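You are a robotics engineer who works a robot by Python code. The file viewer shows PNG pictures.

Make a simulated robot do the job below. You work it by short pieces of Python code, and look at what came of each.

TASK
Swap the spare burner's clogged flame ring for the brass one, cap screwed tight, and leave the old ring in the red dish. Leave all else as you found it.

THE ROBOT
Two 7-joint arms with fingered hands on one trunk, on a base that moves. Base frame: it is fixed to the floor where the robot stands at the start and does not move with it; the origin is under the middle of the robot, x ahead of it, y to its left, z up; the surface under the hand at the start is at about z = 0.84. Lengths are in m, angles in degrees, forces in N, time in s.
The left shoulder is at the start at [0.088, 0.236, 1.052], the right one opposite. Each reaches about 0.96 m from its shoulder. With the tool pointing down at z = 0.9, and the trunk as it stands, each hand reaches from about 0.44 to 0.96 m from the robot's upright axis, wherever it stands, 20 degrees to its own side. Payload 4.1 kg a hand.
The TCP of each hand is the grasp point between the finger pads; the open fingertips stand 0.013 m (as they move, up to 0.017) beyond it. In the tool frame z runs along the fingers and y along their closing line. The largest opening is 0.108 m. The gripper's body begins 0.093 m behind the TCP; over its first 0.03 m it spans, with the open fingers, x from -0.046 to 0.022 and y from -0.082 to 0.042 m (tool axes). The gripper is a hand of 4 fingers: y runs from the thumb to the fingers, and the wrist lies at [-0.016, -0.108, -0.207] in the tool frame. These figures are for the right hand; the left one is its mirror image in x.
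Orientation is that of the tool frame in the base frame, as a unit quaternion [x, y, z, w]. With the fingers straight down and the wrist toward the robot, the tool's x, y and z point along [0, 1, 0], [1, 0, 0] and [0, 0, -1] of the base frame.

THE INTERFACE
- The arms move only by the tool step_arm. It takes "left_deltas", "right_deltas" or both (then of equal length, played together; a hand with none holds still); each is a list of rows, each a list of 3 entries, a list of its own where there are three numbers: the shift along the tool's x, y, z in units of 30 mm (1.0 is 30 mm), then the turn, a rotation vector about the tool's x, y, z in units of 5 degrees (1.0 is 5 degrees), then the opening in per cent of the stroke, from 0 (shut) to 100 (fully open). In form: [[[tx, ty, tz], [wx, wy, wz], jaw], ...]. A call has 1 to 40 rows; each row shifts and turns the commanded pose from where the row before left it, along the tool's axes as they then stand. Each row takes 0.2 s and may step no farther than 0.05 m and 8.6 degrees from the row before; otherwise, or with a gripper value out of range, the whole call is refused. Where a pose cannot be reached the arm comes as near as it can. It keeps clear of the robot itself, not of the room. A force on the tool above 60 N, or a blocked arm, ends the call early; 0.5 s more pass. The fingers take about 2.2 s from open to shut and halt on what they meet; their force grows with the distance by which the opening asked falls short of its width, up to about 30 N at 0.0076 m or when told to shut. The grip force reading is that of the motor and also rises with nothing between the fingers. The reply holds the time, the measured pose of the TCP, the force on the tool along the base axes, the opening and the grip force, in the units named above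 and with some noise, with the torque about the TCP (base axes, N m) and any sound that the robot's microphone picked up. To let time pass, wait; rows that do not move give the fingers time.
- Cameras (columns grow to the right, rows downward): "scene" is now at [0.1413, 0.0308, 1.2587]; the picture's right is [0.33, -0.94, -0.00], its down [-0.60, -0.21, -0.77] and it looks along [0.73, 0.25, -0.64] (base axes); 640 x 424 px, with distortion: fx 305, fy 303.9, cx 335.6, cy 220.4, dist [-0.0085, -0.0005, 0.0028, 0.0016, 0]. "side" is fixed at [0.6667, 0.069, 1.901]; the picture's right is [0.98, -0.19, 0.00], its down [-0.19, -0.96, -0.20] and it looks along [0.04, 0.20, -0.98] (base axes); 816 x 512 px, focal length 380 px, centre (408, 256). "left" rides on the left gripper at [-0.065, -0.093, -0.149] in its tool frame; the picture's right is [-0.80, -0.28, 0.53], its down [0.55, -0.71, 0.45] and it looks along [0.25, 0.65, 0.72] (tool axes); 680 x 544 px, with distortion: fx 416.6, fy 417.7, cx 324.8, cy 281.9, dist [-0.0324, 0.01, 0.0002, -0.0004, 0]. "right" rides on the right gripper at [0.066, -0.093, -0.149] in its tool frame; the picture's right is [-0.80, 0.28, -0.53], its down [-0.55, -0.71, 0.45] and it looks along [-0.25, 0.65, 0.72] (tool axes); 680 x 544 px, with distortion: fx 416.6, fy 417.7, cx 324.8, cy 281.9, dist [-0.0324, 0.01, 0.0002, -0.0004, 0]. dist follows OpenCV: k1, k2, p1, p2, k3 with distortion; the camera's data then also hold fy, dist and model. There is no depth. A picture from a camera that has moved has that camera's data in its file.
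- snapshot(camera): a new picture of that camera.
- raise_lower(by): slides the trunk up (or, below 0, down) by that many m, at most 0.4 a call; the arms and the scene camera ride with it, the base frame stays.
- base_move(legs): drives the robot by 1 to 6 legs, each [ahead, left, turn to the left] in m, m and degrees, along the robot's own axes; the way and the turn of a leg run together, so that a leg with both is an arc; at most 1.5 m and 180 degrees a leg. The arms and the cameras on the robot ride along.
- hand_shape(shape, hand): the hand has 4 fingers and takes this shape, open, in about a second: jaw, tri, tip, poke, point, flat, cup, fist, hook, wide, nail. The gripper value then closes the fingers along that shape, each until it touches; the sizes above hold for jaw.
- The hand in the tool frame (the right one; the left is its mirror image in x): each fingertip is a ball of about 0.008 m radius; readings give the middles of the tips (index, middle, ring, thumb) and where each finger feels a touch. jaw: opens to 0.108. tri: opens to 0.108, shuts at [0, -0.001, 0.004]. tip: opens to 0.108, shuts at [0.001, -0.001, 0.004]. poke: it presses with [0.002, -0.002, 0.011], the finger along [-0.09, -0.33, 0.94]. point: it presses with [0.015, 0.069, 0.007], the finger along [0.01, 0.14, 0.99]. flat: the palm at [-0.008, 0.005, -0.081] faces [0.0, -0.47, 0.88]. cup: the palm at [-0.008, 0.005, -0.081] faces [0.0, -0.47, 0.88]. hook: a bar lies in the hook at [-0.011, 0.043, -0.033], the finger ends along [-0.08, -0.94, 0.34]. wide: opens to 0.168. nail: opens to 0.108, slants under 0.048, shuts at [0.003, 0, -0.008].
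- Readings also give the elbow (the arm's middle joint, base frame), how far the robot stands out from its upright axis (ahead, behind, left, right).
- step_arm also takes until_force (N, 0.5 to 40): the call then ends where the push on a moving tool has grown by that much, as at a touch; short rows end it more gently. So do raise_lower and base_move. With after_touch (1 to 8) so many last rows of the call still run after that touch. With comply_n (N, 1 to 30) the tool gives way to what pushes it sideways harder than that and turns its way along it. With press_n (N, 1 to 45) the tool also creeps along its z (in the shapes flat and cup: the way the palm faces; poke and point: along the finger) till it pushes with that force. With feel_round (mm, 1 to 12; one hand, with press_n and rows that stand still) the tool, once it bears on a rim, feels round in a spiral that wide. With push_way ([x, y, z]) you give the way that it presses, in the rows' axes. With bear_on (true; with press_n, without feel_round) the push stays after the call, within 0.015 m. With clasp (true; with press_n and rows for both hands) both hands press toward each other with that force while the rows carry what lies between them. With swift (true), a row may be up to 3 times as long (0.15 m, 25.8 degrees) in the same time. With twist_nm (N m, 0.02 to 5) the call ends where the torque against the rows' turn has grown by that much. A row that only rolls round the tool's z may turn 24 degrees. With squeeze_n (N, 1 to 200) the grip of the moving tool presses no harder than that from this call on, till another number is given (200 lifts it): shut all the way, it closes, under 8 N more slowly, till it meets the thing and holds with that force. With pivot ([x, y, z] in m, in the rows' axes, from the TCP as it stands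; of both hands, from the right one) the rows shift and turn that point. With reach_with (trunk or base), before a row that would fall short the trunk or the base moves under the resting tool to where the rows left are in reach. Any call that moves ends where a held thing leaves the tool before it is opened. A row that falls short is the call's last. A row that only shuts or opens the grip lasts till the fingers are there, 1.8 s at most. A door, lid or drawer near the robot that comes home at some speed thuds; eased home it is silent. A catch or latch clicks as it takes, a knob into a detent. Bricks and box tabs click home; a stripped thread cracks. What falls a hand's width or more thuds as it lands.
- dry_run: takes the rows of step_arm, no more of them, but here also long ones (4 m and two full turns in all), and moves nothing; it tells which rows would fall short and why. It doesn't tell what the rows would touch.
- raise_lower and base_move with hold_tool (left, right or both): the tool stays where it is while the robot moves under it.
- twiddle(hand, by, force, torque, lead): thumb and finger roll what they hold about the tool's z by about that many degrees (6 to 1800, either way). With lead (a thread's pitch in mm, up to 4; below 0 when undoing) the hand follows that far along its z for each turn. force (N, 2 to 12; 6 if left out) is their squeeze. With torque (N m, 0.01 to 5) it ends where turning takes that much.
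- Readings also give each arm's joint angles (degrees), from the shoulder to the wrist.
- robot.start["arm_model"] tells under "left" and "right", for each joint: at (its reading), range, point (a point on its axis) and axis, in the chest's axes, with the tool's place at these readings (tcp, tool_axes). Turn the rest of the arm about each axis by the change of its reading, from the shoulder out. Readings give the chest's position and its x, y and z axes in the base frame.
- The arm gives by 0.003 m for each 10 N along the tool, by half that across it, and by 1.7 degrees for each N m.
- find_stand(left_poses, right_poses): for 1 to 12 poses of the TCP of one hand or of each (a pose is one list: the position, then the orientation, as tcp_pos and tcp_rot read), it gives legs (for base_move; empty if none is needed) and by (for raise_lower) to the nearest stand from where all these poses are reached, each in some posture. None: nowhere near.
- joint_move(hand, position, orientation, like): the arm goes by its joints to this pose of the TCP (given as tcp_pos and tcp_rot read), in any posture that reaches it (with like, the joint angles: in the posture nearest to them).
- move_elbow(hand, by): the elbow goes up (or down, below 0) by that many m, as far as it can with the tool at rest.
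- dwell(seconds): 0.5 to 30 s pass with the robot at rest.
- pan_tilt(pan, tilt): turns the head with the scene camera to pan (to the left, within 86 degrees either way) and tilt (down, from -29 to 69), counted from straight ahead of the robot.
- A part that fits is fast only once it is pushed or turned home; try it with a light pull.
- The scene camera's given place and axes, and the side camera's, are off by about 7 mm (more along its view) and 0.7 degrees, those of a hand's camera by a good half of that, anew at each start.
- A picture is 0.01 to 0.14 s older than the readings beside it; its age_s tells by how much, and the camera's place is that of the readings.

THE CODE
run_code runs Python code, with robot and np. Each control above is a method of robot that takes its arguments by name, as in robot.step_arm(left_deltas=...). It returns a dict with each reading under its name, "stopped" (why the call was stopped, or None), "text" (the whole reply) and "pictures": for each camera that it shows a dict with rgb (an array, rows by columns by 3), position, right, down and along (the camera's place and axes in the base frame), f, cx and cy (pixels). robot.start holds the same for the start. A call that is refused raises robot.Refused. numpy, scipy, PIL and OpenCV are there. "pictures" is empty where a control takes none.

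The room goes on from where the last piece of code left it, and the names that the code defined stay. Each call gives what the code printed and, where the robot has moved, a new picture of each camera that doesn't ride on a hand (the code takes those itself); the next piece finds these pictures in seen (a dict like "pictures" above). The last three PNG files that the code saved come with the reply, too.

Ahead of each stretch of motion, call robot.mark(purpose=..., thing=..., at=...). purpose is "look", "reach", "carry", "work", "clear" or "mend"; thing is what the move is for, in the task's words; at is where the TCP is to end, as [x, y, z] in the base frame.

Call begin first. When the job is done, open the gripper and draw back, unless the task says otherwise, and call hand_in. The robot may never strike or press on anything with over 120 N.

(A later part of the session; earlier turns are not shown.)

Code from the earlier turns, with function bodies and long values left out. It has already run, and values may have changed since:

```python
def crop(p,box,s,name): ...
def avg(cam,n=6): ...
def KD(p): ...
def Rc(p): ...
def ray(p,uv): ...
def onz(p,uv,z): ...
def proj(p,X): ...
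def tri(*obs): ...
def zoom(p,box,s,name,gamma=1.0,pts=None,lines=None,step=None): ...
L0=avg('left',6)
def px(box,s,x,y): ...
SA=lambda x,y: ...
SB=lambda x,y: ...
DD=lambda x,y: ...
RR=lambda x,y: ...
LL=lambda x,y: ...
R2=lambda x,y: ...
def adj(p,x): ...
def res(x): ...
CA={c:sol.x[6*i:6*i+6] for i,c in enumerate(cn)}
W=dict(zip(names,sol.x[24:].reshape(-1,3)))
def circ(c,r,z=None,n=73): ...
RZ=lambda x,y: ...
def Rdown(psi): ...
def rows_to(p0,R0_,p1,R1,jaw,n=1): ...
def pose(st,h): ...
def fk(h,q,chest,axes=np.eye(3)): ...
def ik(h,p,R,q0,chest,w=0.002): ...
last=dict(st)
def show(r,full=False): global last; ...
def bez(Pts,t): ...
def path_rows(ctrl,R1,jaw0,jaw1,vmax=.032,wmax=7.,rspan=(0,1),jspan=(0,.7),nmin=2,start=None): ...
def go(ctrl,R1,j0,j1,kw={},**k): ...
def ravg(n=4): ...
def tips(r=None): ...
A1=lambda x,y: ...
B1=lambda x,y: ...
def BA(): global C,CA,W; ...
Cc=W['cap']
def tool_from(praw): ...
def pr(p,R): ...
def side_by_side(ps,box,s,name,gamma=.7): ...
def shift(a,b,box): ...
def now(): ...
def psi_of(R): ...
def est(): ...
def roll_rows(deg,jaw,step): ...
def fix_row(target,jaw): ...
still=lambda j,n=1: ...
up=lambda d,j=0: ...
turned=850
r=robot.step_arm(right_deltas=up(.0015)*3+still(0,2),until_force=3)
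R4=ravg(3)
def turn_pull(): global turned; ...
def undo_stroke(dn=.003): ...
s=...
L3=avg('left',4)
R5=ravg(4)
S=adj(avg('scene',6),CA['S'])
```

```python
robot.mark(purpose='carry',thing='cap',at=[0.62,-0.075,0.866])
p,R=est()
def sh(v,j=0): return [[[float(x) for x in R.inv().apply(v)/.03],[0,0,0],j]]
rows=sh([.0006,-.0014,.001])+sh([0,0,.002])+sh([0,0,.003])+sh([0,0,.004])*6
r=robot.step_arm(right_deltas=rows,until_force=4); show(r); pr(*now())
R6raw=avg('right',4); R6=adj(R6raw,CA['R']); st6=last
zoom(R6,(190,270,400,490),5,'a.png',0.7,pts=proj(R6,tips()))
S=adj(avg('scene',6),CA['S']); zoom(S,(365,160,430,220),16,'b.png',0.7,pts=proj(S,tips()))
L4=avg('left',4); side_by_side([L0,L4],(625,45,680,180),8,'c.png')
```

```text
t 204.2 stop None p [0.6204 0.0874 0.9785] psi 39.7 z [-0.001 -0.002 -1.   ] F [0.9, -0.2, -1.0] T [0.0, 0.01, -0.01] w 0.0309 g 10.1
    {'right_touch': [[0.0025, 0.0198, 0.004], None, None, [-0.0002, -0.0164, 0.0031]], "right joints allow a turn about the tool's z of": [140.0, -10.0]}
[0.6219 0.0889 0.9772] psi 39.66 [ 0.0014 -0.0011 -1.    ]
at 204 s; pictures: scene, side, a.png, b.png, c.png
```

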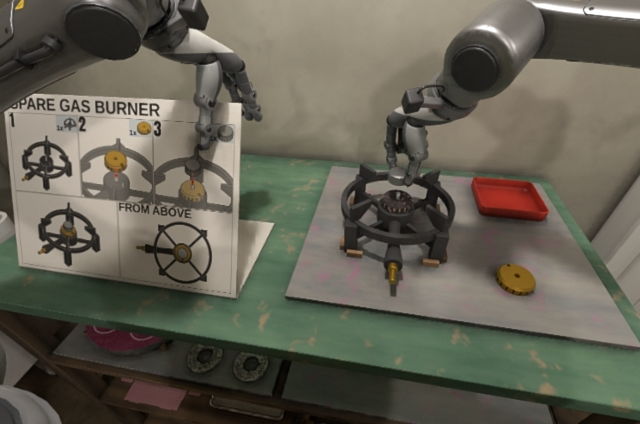

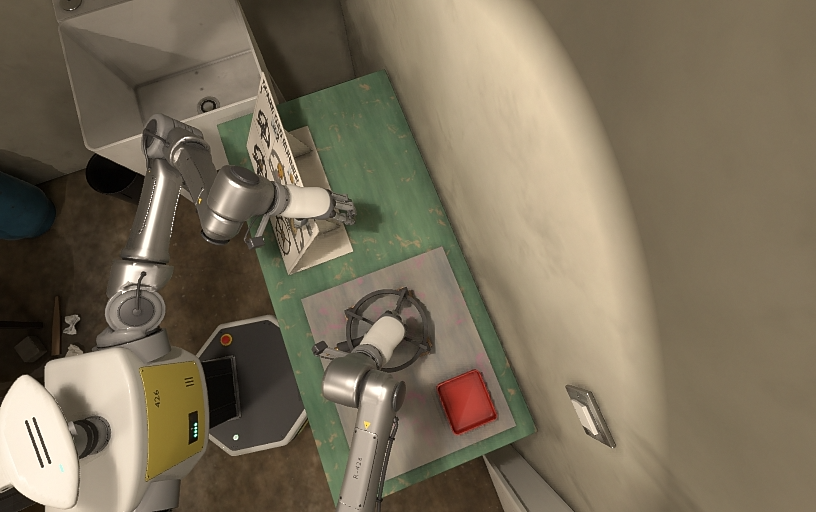

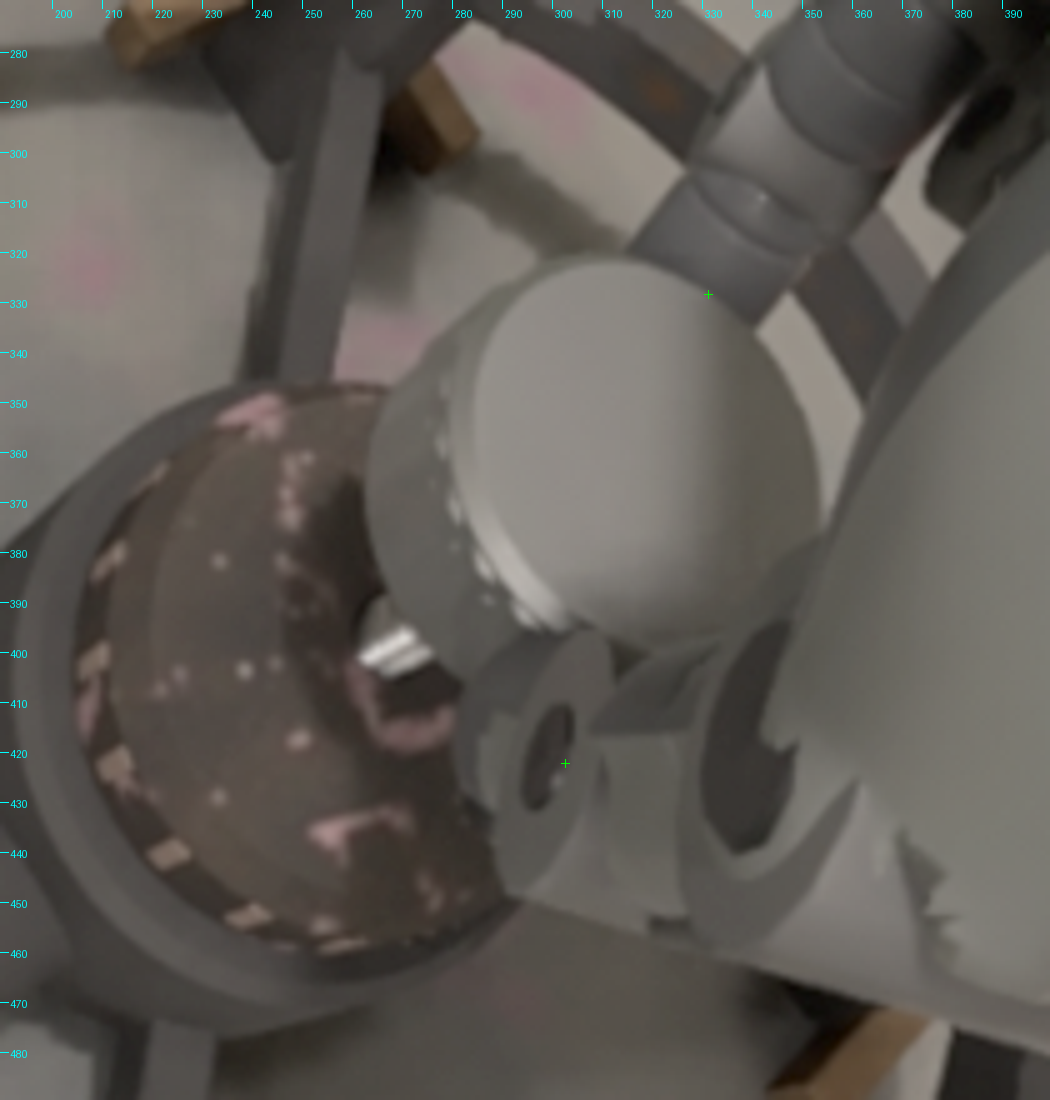

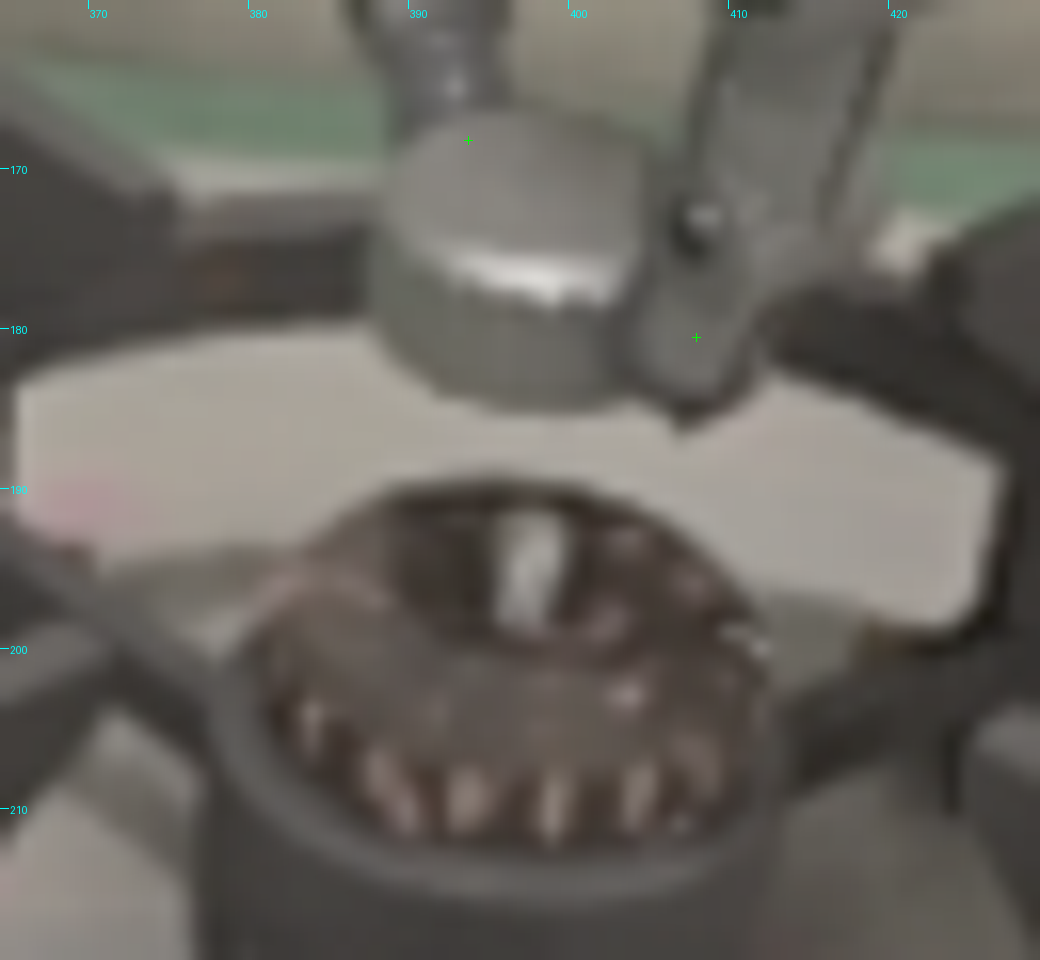

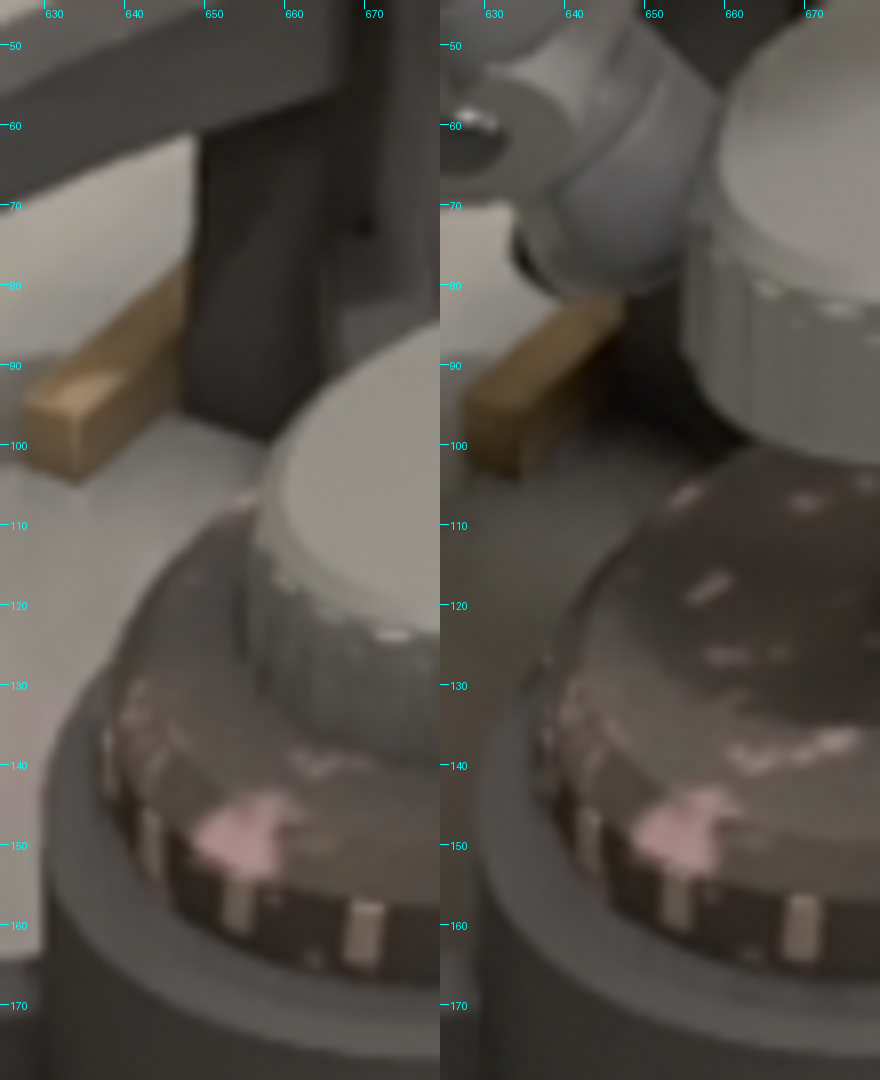

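```python
capspot=np.array([.645,-.095])
robot.mark(purpose='carry',thing='cap',at=[.645,-.095,.868])
r=go([[.625,.04,1.005],[.645,-.095,1.01],[.645,-.095,.97],[.645,-.095,.878]],Rdown(15),0,0,start=est(),vmax=.03)
p,R=est()
r=robot.step_arm(right_deltas=sh([0,0,-.003])*2+sh([0,0,-.002])*5,until_force=2); show(r); pr(*now())
R7=ravg(3); zoom(R7,(190,270,400,490),5,'a.png',0.7,pts=proj(R7,tips()))
```

```text
t 207.3 stop None p [ 0.6452 -0.0937  0.8781] psi 15.0 z [-0.001  0.008 -1.   ] F [0.1, 0.0, -0.6] T [0.03, 0.0, 0.01] w 0.0309 g 9.5
    {'right_touch': [[0.0023, 0.0206, 0.0042], None, None, [0.0003, -0.0158, 0.0036]], "right joints allow a turn about the tool's z of": [340.0, -30.0]}
t 209.2 stop stopped in row 7 (right hand): the force on the tool changed by as much as was asked; the commanded pose now lies on the row's line, as far along as the tool got p [ 0.6432 -0.0933  0.8651] psi 15.0 z [ 0.003  0.008 -1.   ] F [-0.7, -0.4, -0.3] T [-0.01, -0.02, -0.01] w 0.031 g 9.3
    {'right_touch': [[0.0022, 0.02, 0.0038], None, None, [0.0, -0.0155, 0.0029]], "right joints allow a turn about the tool's z of": [340.0, -30.0], 'stopped in row 7 (right hand)': "the force on the tool changed by as much as was asked; the commanded pose now lies on the row's line, as far along as the tool got"}
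[ 0.6428 -0.0938  0.866 ] psi 14.92 [ 0.003   0.0056 -1.    ]
at 209 s; pictures: scene, side, a.png
```

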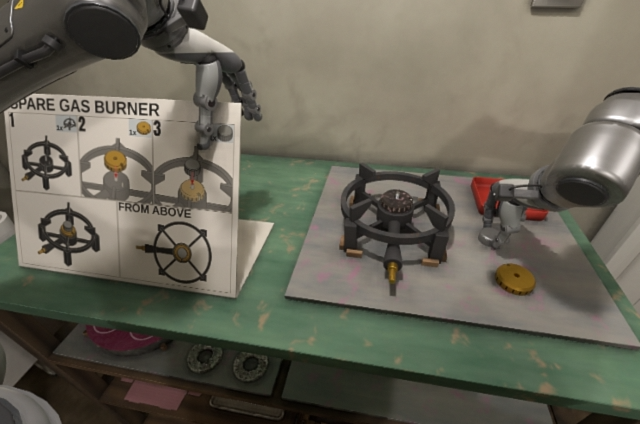

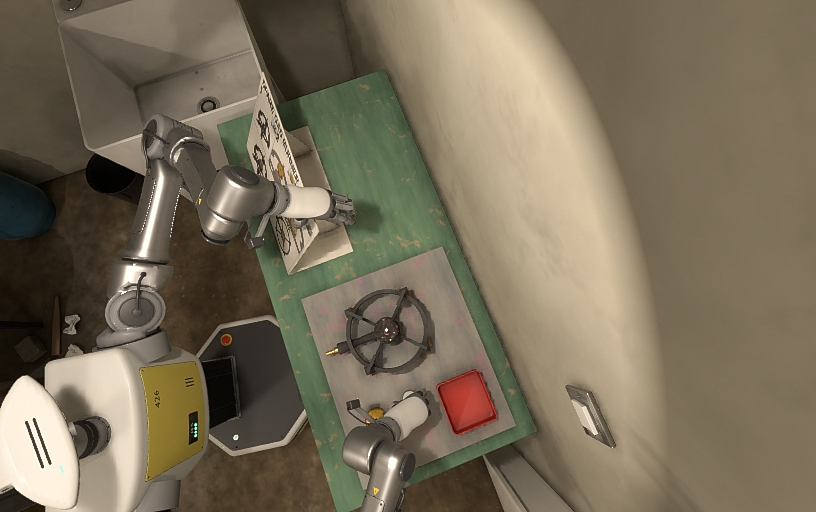

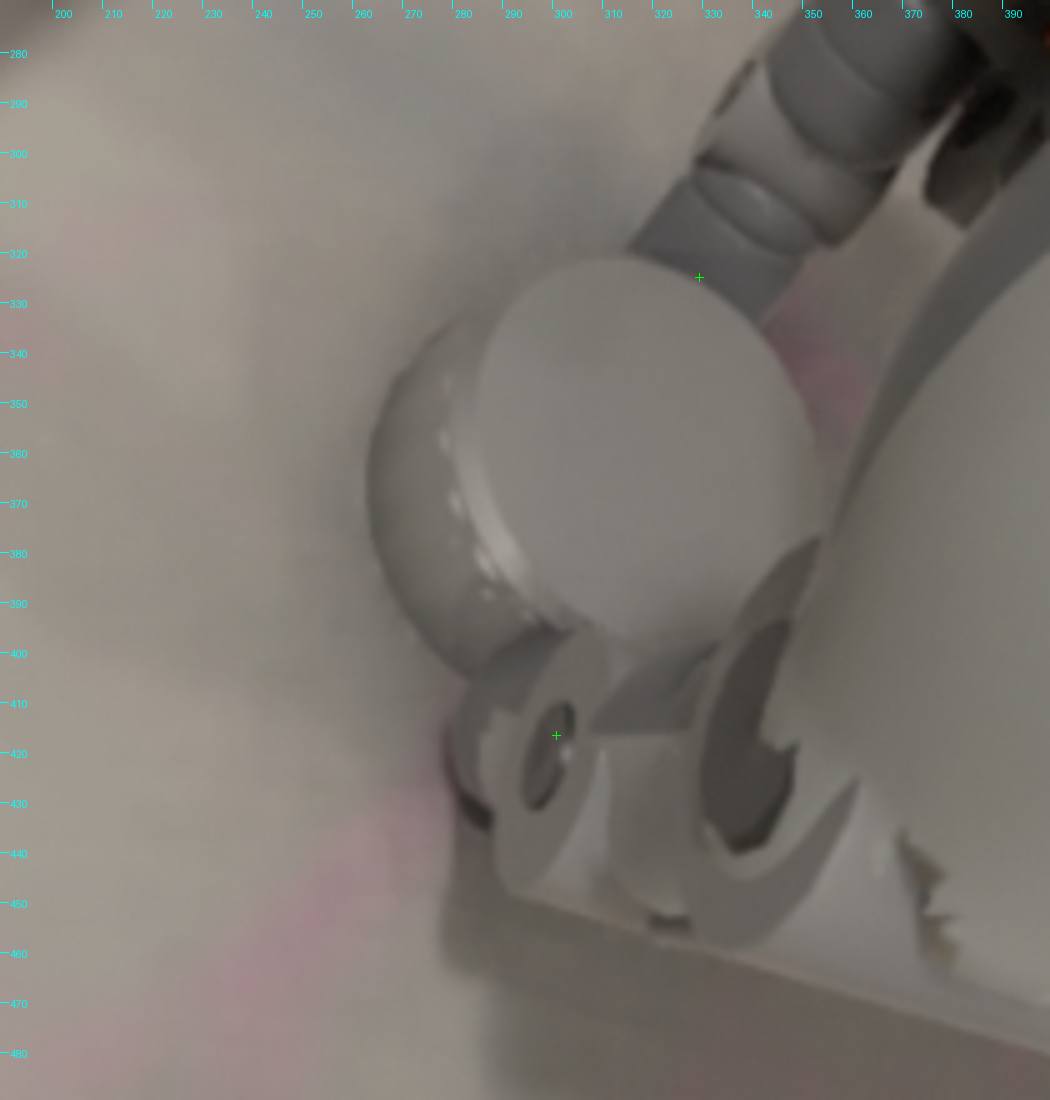

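```python
capTCP=est()
robot.mark(purpose='clear',thing='cap',at=[.643,-.094,.9])
r=robot.step_arm(right_deltas=still(50)); show(r)
S2raw=avg('scene',8); D2raw=avg('side',8)
R8raw=avg('right',3)
robot.mark(purpose='reach',thing='old flame ring',at=[.621,.0885,.922])
r=go([[.643,-.094,.97],[.643,-.094,1.02],[.625,.05,1.01],[.6207,.0885,.985]],Rdown(10),50,75,start=est(),vmax=.034,jspan=(.25,.9))
r=robot.hand_shape(shape='tri',hand='right'); show(r); print(r['right_fingertips'])
R9raw=avg('right',5); R9=adj(R9raw,CA['R'])
zoom(R9,(170,310,340,490),6,'a.png',0.7,lines=[proj(R9,circ(Cc,.029,.910)),proj(R9,circ(Cc,.004,.937))],pts=proj(R9,W['pin']))
zoom(adj(S2raw,CA['S']),(372,178,420,222),20,'b.png',0.7)
zoom(adj(D2raw,CA['D']),(368,312,406,348),22,'c.png',0.7)
```

```text
t 210.9 stop None p [ 0.6417 -0.0948  0.8659] psi 15.1 z [ 0.003  0.008 -1.   ] F [-0.2, 1.3, -0.1] T [0.01, 0.01, -0.01] w 0.0552 g 0.1
    {'left_mean force': [0.02, -0.16, 0.17], 'right_mean force': [-0.13, -0.32, 0.24], "right joints allow a turn about the tool's z of": [340.0, -30.0]}
t 213.8 stop None p [0.621  0.0889 0.9843] psi 10.2 z [-0.006 -0.008 -1.   ] F [0.0, -0.5, -0.3] T [0.02, -0.03, 0.02] w 0.0838 g 0.0
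    {"right joints allow a turn about the tool's z of": [110.0, -40.0]}
t 214.7 stop None p [0.6214 0.0887 0.9845] psi 9.9 z [-0.006 -0.008 -1.   ] F [0.5, 2.1, 0.7] T [-0.04, 0.03, -0.01] w 0.1046 g 0.0
[[0.0096, 0.0576, 0.0042], [-0.0091, 0.0577, 0.0052], [-0.0271, -0.0074, -0.0601], [-0.0075, -0.0612, 0.0021]]
at 215 s; pictures: scene, side, a.png, b.png, c.png
```

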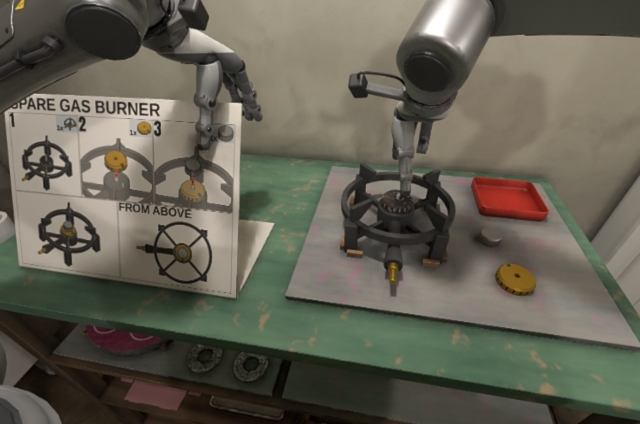

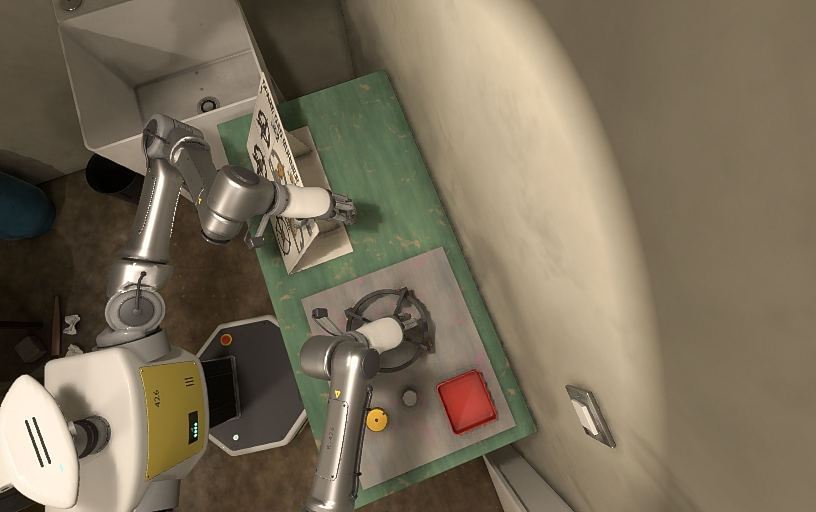

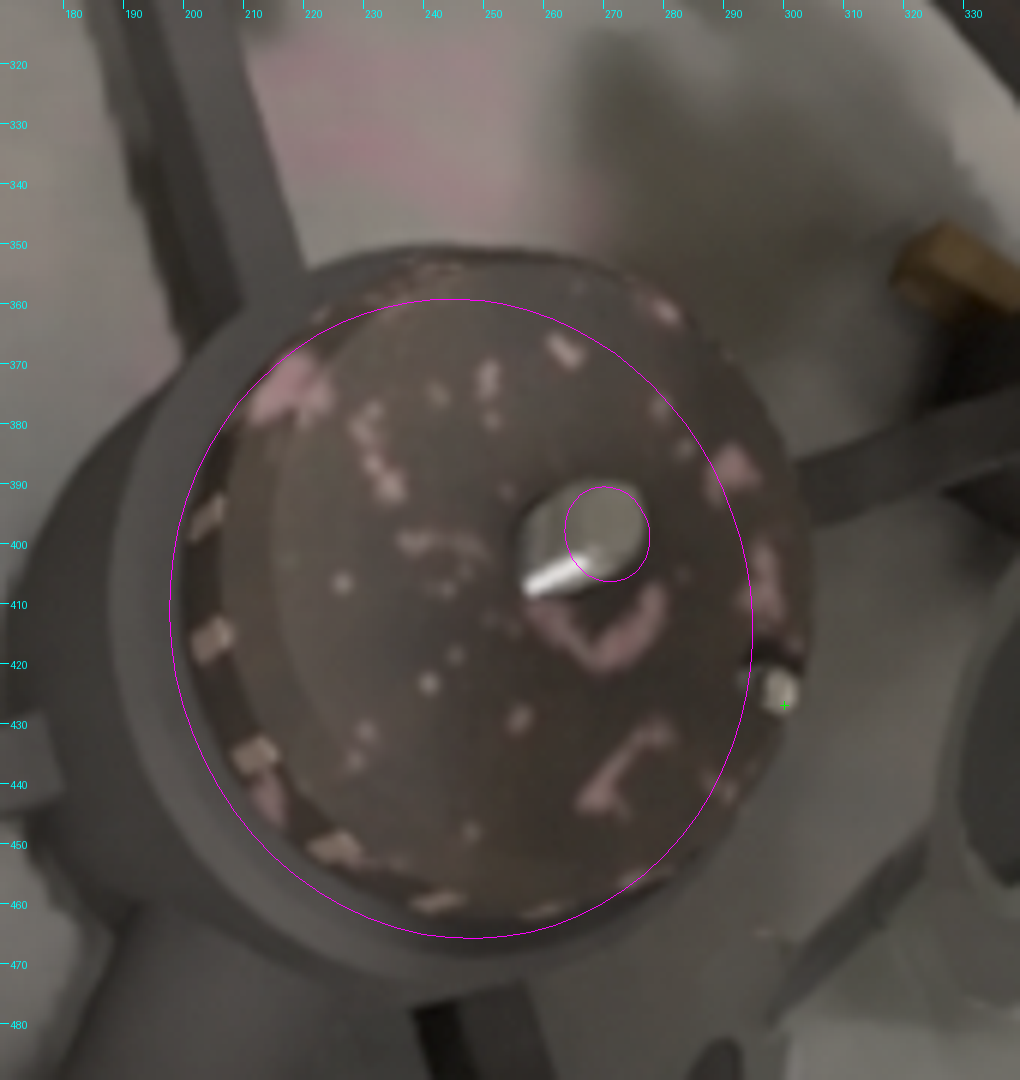

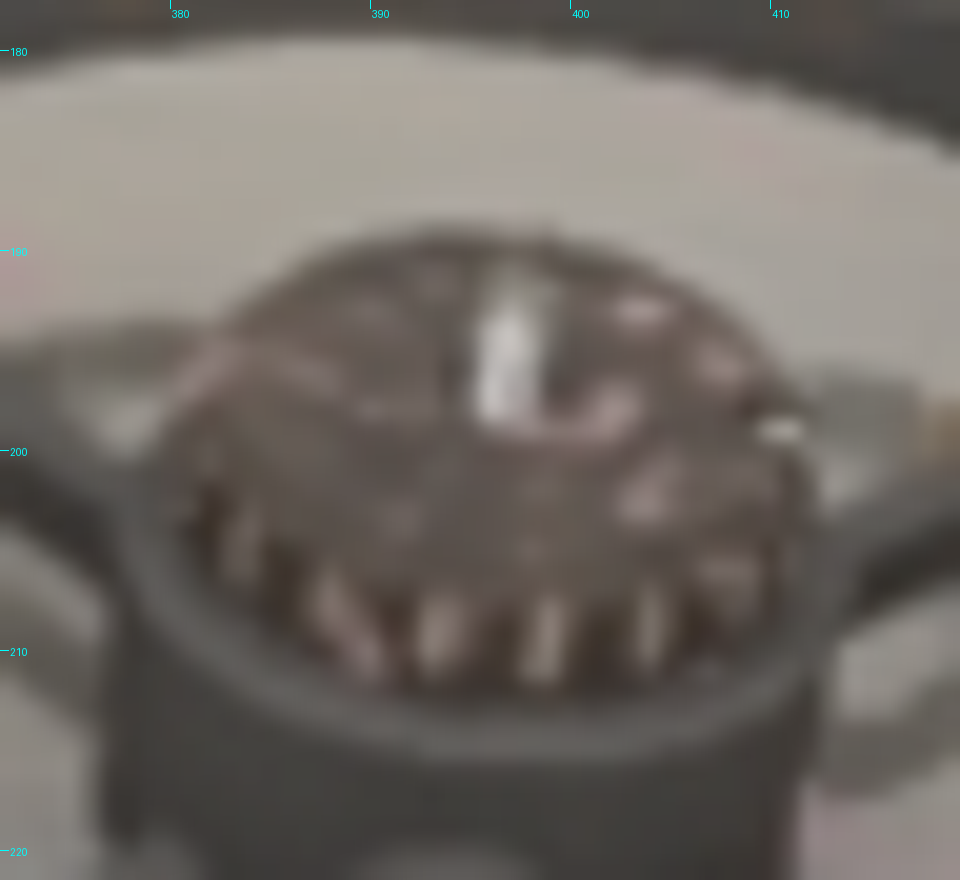

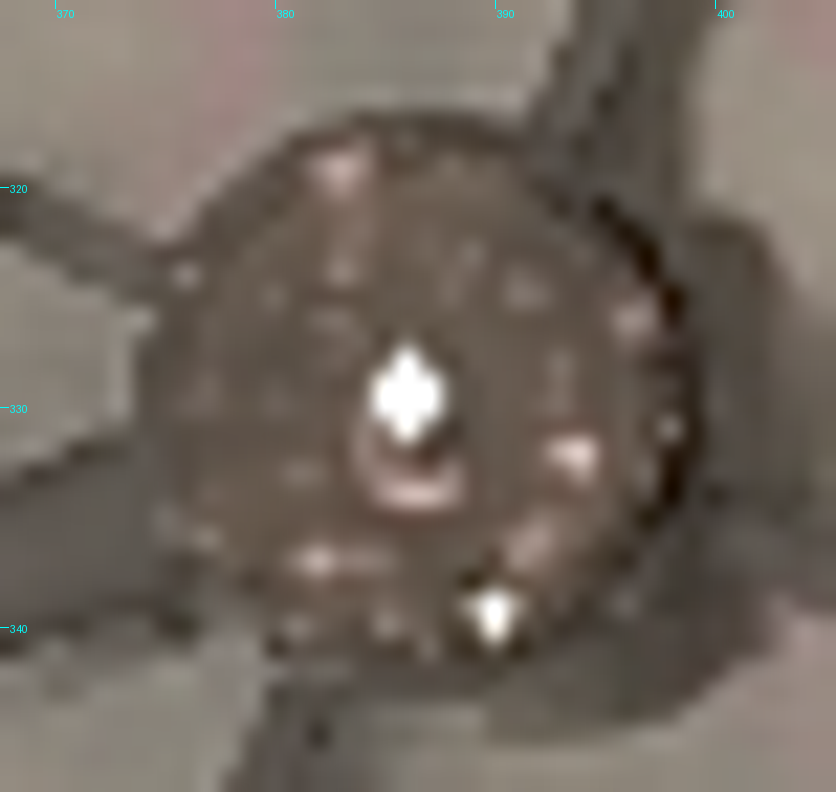

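```python
Z9=lambda x,y:px((170,310),6,x,y)
L5=adj(avg('left',8),CA['L'])
zoom(L5,(625,95,680,180),12,'a.png',0.6)
studR9=Z9(605,523)
print('stud',tri((R9,studR9),(adj(D2raw,CA['D']),px((368,312),22,407,395)),(adj(S2raw,CA['S']),px((372,178),20,513,275))))
c9=onz(R9,studR9,.9375); print(c9)
def rz(p,uv,c,zs=(.906,.91,.914,.918,.922,.926)):
    return [round(float(np.hypot(*(onz(p,uv,z)-c)[:2]))*1000,1) for z in zs]
print('z     ',(.906,.91,.914,.918,.922,.926))
for n,q in [('body edge',(110,620)),('ring bottom',(180,620)),('side top',(222,560)),('chamfer top',(272,560)),('far edge',(813,570)),('top sil',(450,245)),('bot sil',(480,922))]:
    print('R9',n,rz(R9,Z9(*q),c9))
for n,q in [('body edge',(676,176.5)),('ring bottom',(676,167)),('side top',(676,157)),('chamfer top',(676,149))]:
    print('L',n,rz(L5,q,c9))
S2=adj(S2raw,CA['S'])
for n,q in [('body edge',(530,758)),('ring bottom',(530,703)),('side top',(535,592)),('far',(470,228))]:
    print('S',n,rz(S2,px((372,178),20,*q),c9))
```

```text
stud (array([0.6206, 0.0893, 0.9392]), [0.0005, 0.0005, 0.0003])
[0.6211 0.0893 0.9375]
z      (0.906, 0.91, 0.914, 0.918, 0.922, 0.926)
R9 body edge [32.5, 33.7, 35.0, 36.2, 37.5, 38.7]
R9 ring bottom [26.4, 27.7, 29.0, 30.4, 31.8, 33.2]
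R9 side top [22.9, 24.1, 25.3, 26.6, 27.9, 29.3]
R9 chamfer top [18.3, 19.6, 20.9, 22.2, 23.6, 25.1]
R9 far edge [39.5, 37.0, 34.5, 32.0, 29.6, 27.2]
R9 top sil [35.1, 33.7, 32.3, 31.1, 30.0, 29.0]
R9 bot sil [28.1, 28.4, 28.9, 29.4, 30.0, 30.7]
L body edge [33.3, 36.4, 39.5, 42.6, 45.7, 48.8]
L ring bottom [25.0, 28.2, 31.4, 34.6, 37.8, 41.0]
L side top [16.3, 19.5, 22.8, 26.1, 29.4, 32.8]
L chamfer top [9.4, 12.6, 15.9, 19.3, 22.7, 26.1]
S body edge [29.2, 34.2, 39.2, 44.3, 49.4, 54.5]
S ring bottom [21.2, 26.2, 31.2, 36.4, 41.6, 46.7]
S side top [6.8, 10.2, 14.9, 20.0, 25.3, 30.6]
S far [58.3, 52.1, 46.0, 39.8, 33.7, 27.6]
at 215 s; pictures: a.png
```

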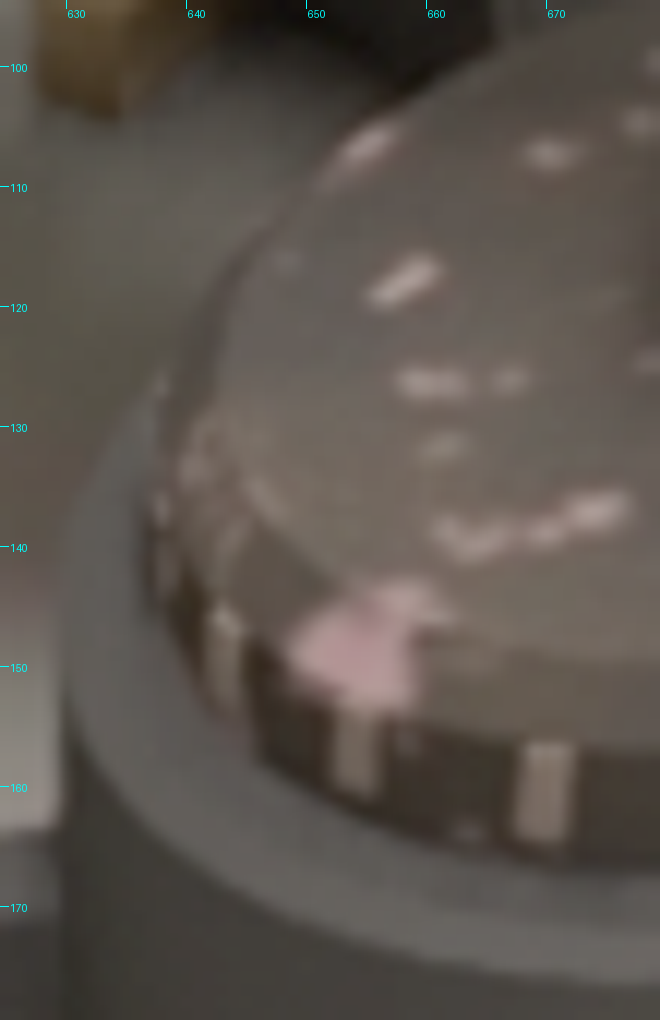

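```python
stud=np.array([.6208,.0891,.9385])
r=go([[.6208,.0893,.96],[.6208,.0893,.9228]],Rdown(10),100,68,start=est(),kw=dict(until_force=4),vmax=.012,jspan=(0,.5)); pr(*now()); print(tips())
R10=ravg(3); zoom(R10,(210,250,420,500),4,'a.png',0.7,pts=proj(R10,tips()))
```

```text
t 217.7 stop None p [0.6218 0.0918 0.9226] psi 9.8 z [-0.004  0.001 -1.   ] F [0.3, -1.5, -0.5] T [-0.01, -0.01, 0.01] w 0.0745 g 0.0
    {"right joints allow a turn about the tool's z of": [120.0, -40.0]}
[0.6211 0.0921 0.9212] psi 9.87 [-0.001   0.0017 -1.    ]
[[0.6635 0.1082 0.9184]
 [0.6681 0.0896 0.9177]
 [0.6194 0.0638 0.9827]
 [0.5776 0.0792 0.92  ]]
at 218 s; pictures: scene, side, a.png
```

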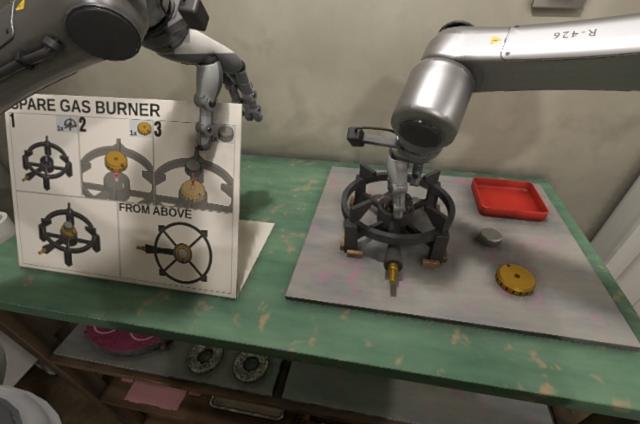

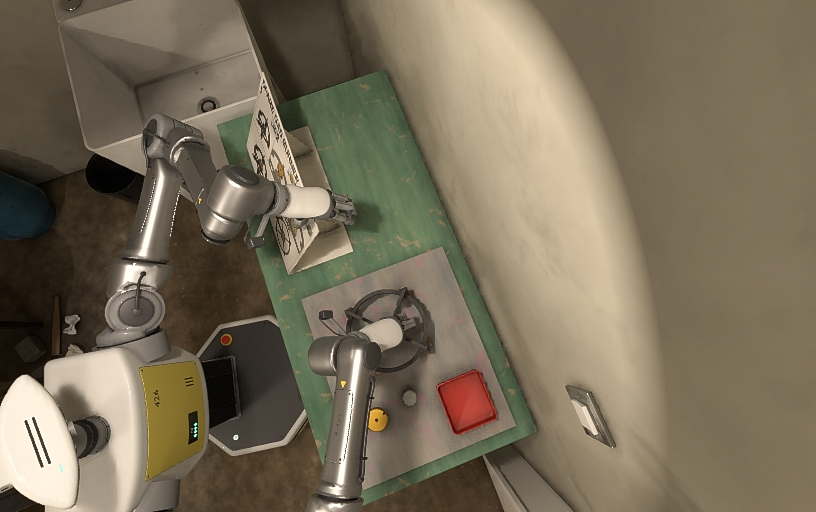

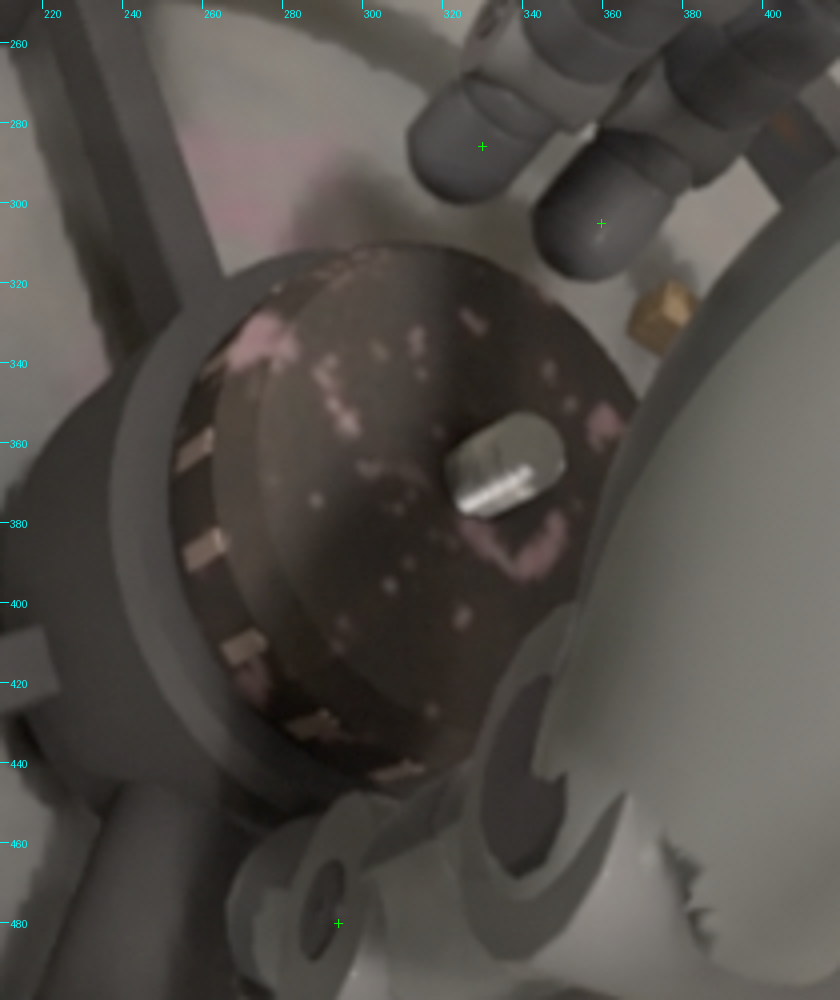

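```python
p,R=est()
r=robot.step_arm(right_deltas=sh([-.0004,-.0024,.0003],62)+still(0)+still(0,2),squeeze_n=12); show(r); pr(*now()); print(r['right_fingertips'])
R11raw=avg('right',4); R11=adj(R11raw,CA['R']); zoom(R11,(210,250,420,500),4,'a.png',0.7,pts=proj(R11,tips()))
```

```text
t 220.0 stop None p [0.6221 0.0882 0.9227] psi 9.8 z [-0.002  0.001 -1.   ] F [0.2, -0.4, 0.3] T [0.02, -0.02, -0.03] w 0.05 g 12.3
    {'left_mean force': [0.03, -0.22, 0.11], 'right_mean force': [-0.24, 0.0, -0.44], 'right_touch': [[0.0076, 0.0276, 0.0035], [-0.0086, 0.0271, 0.0051], None, [-0.002, -0.0277, 0.0029]], "right joints allow a turn about the tool's z of": [120.0, -40.0]}
[0.622  0.0878 0.9219] psi 9.83 [-0.0007  0.0006 -1.    ]
[[0.0096, 0.0322, 0.004], [-0.0088, 0.0323, 0.0038], [-0.0259, -0.0067, -0.0697], [-0.003, -0.0344, 0.0033]]
at 220 s; pictures: scene, side, a.png
```

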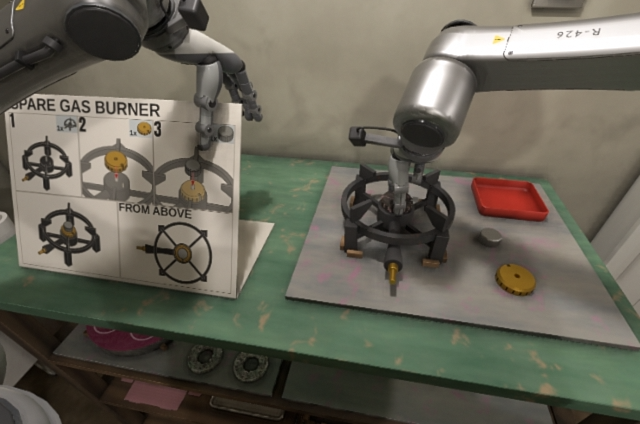

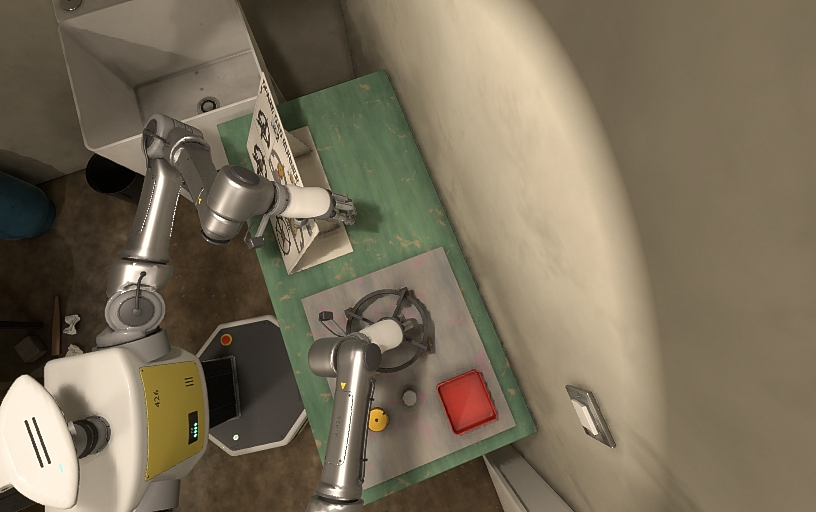

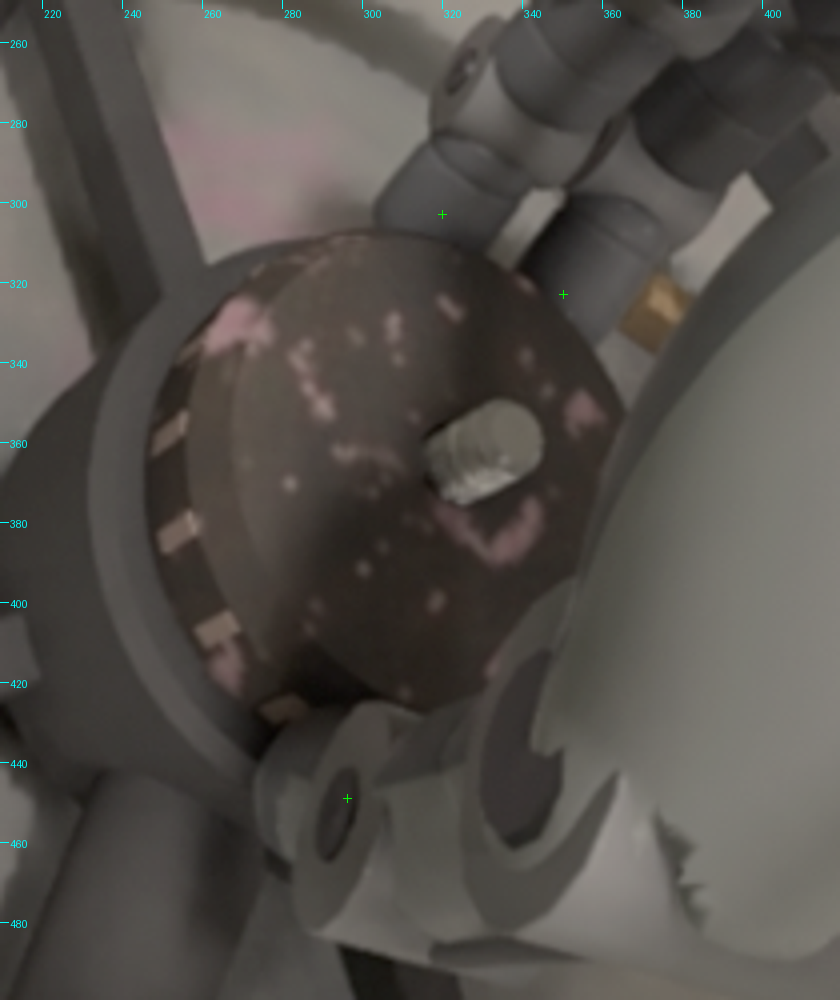

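```python
robot.mark(purpose='carry',thing='old flame ring',at=[.785,-.127,.868])
p,R=est()
r=robot.step_arm(right_deltas=sh([0,0,.002])+sh([0,0,.004])+sh([0,0,.005])*9,until_force=10); show(r); pr(*now())
R12raw=avg('right',4); R12=adj(R12raw,CA['R']); zoom(R12,(170,250,420,500),4,'a.png',0.7,pts=proj(R12,tips()))
S=adj(avg('scene',6),CA['S']); zoom(S,(365,160,430,225),16,'b.png',0.7,pts=proj(S,tips()))
```

```text
t 222.7 stop None p [0.6219 0.0852 0.9739] psi 9.8 z [-0.004  0.001 -1.   ] F [1.1, 1.1, -2.0] T [0.0, 0.02, -0.02] w 0.0499 g 12.0
    {'right_touch': [[0.0076, 0.0272, 0.0041], [-0.0092, 0.0275, 0.0037], None, [-0.0015, -0.0281, 0.0029]], "right joints allow a turn about the tool's z of": [110.0, -40.0]}
[0.6222 0.0857 0.9735] psi 9.82 [ 0.0019  0.0008 -1.    ]
at 223 s; pictures: scene, side, a.png, b.png
```

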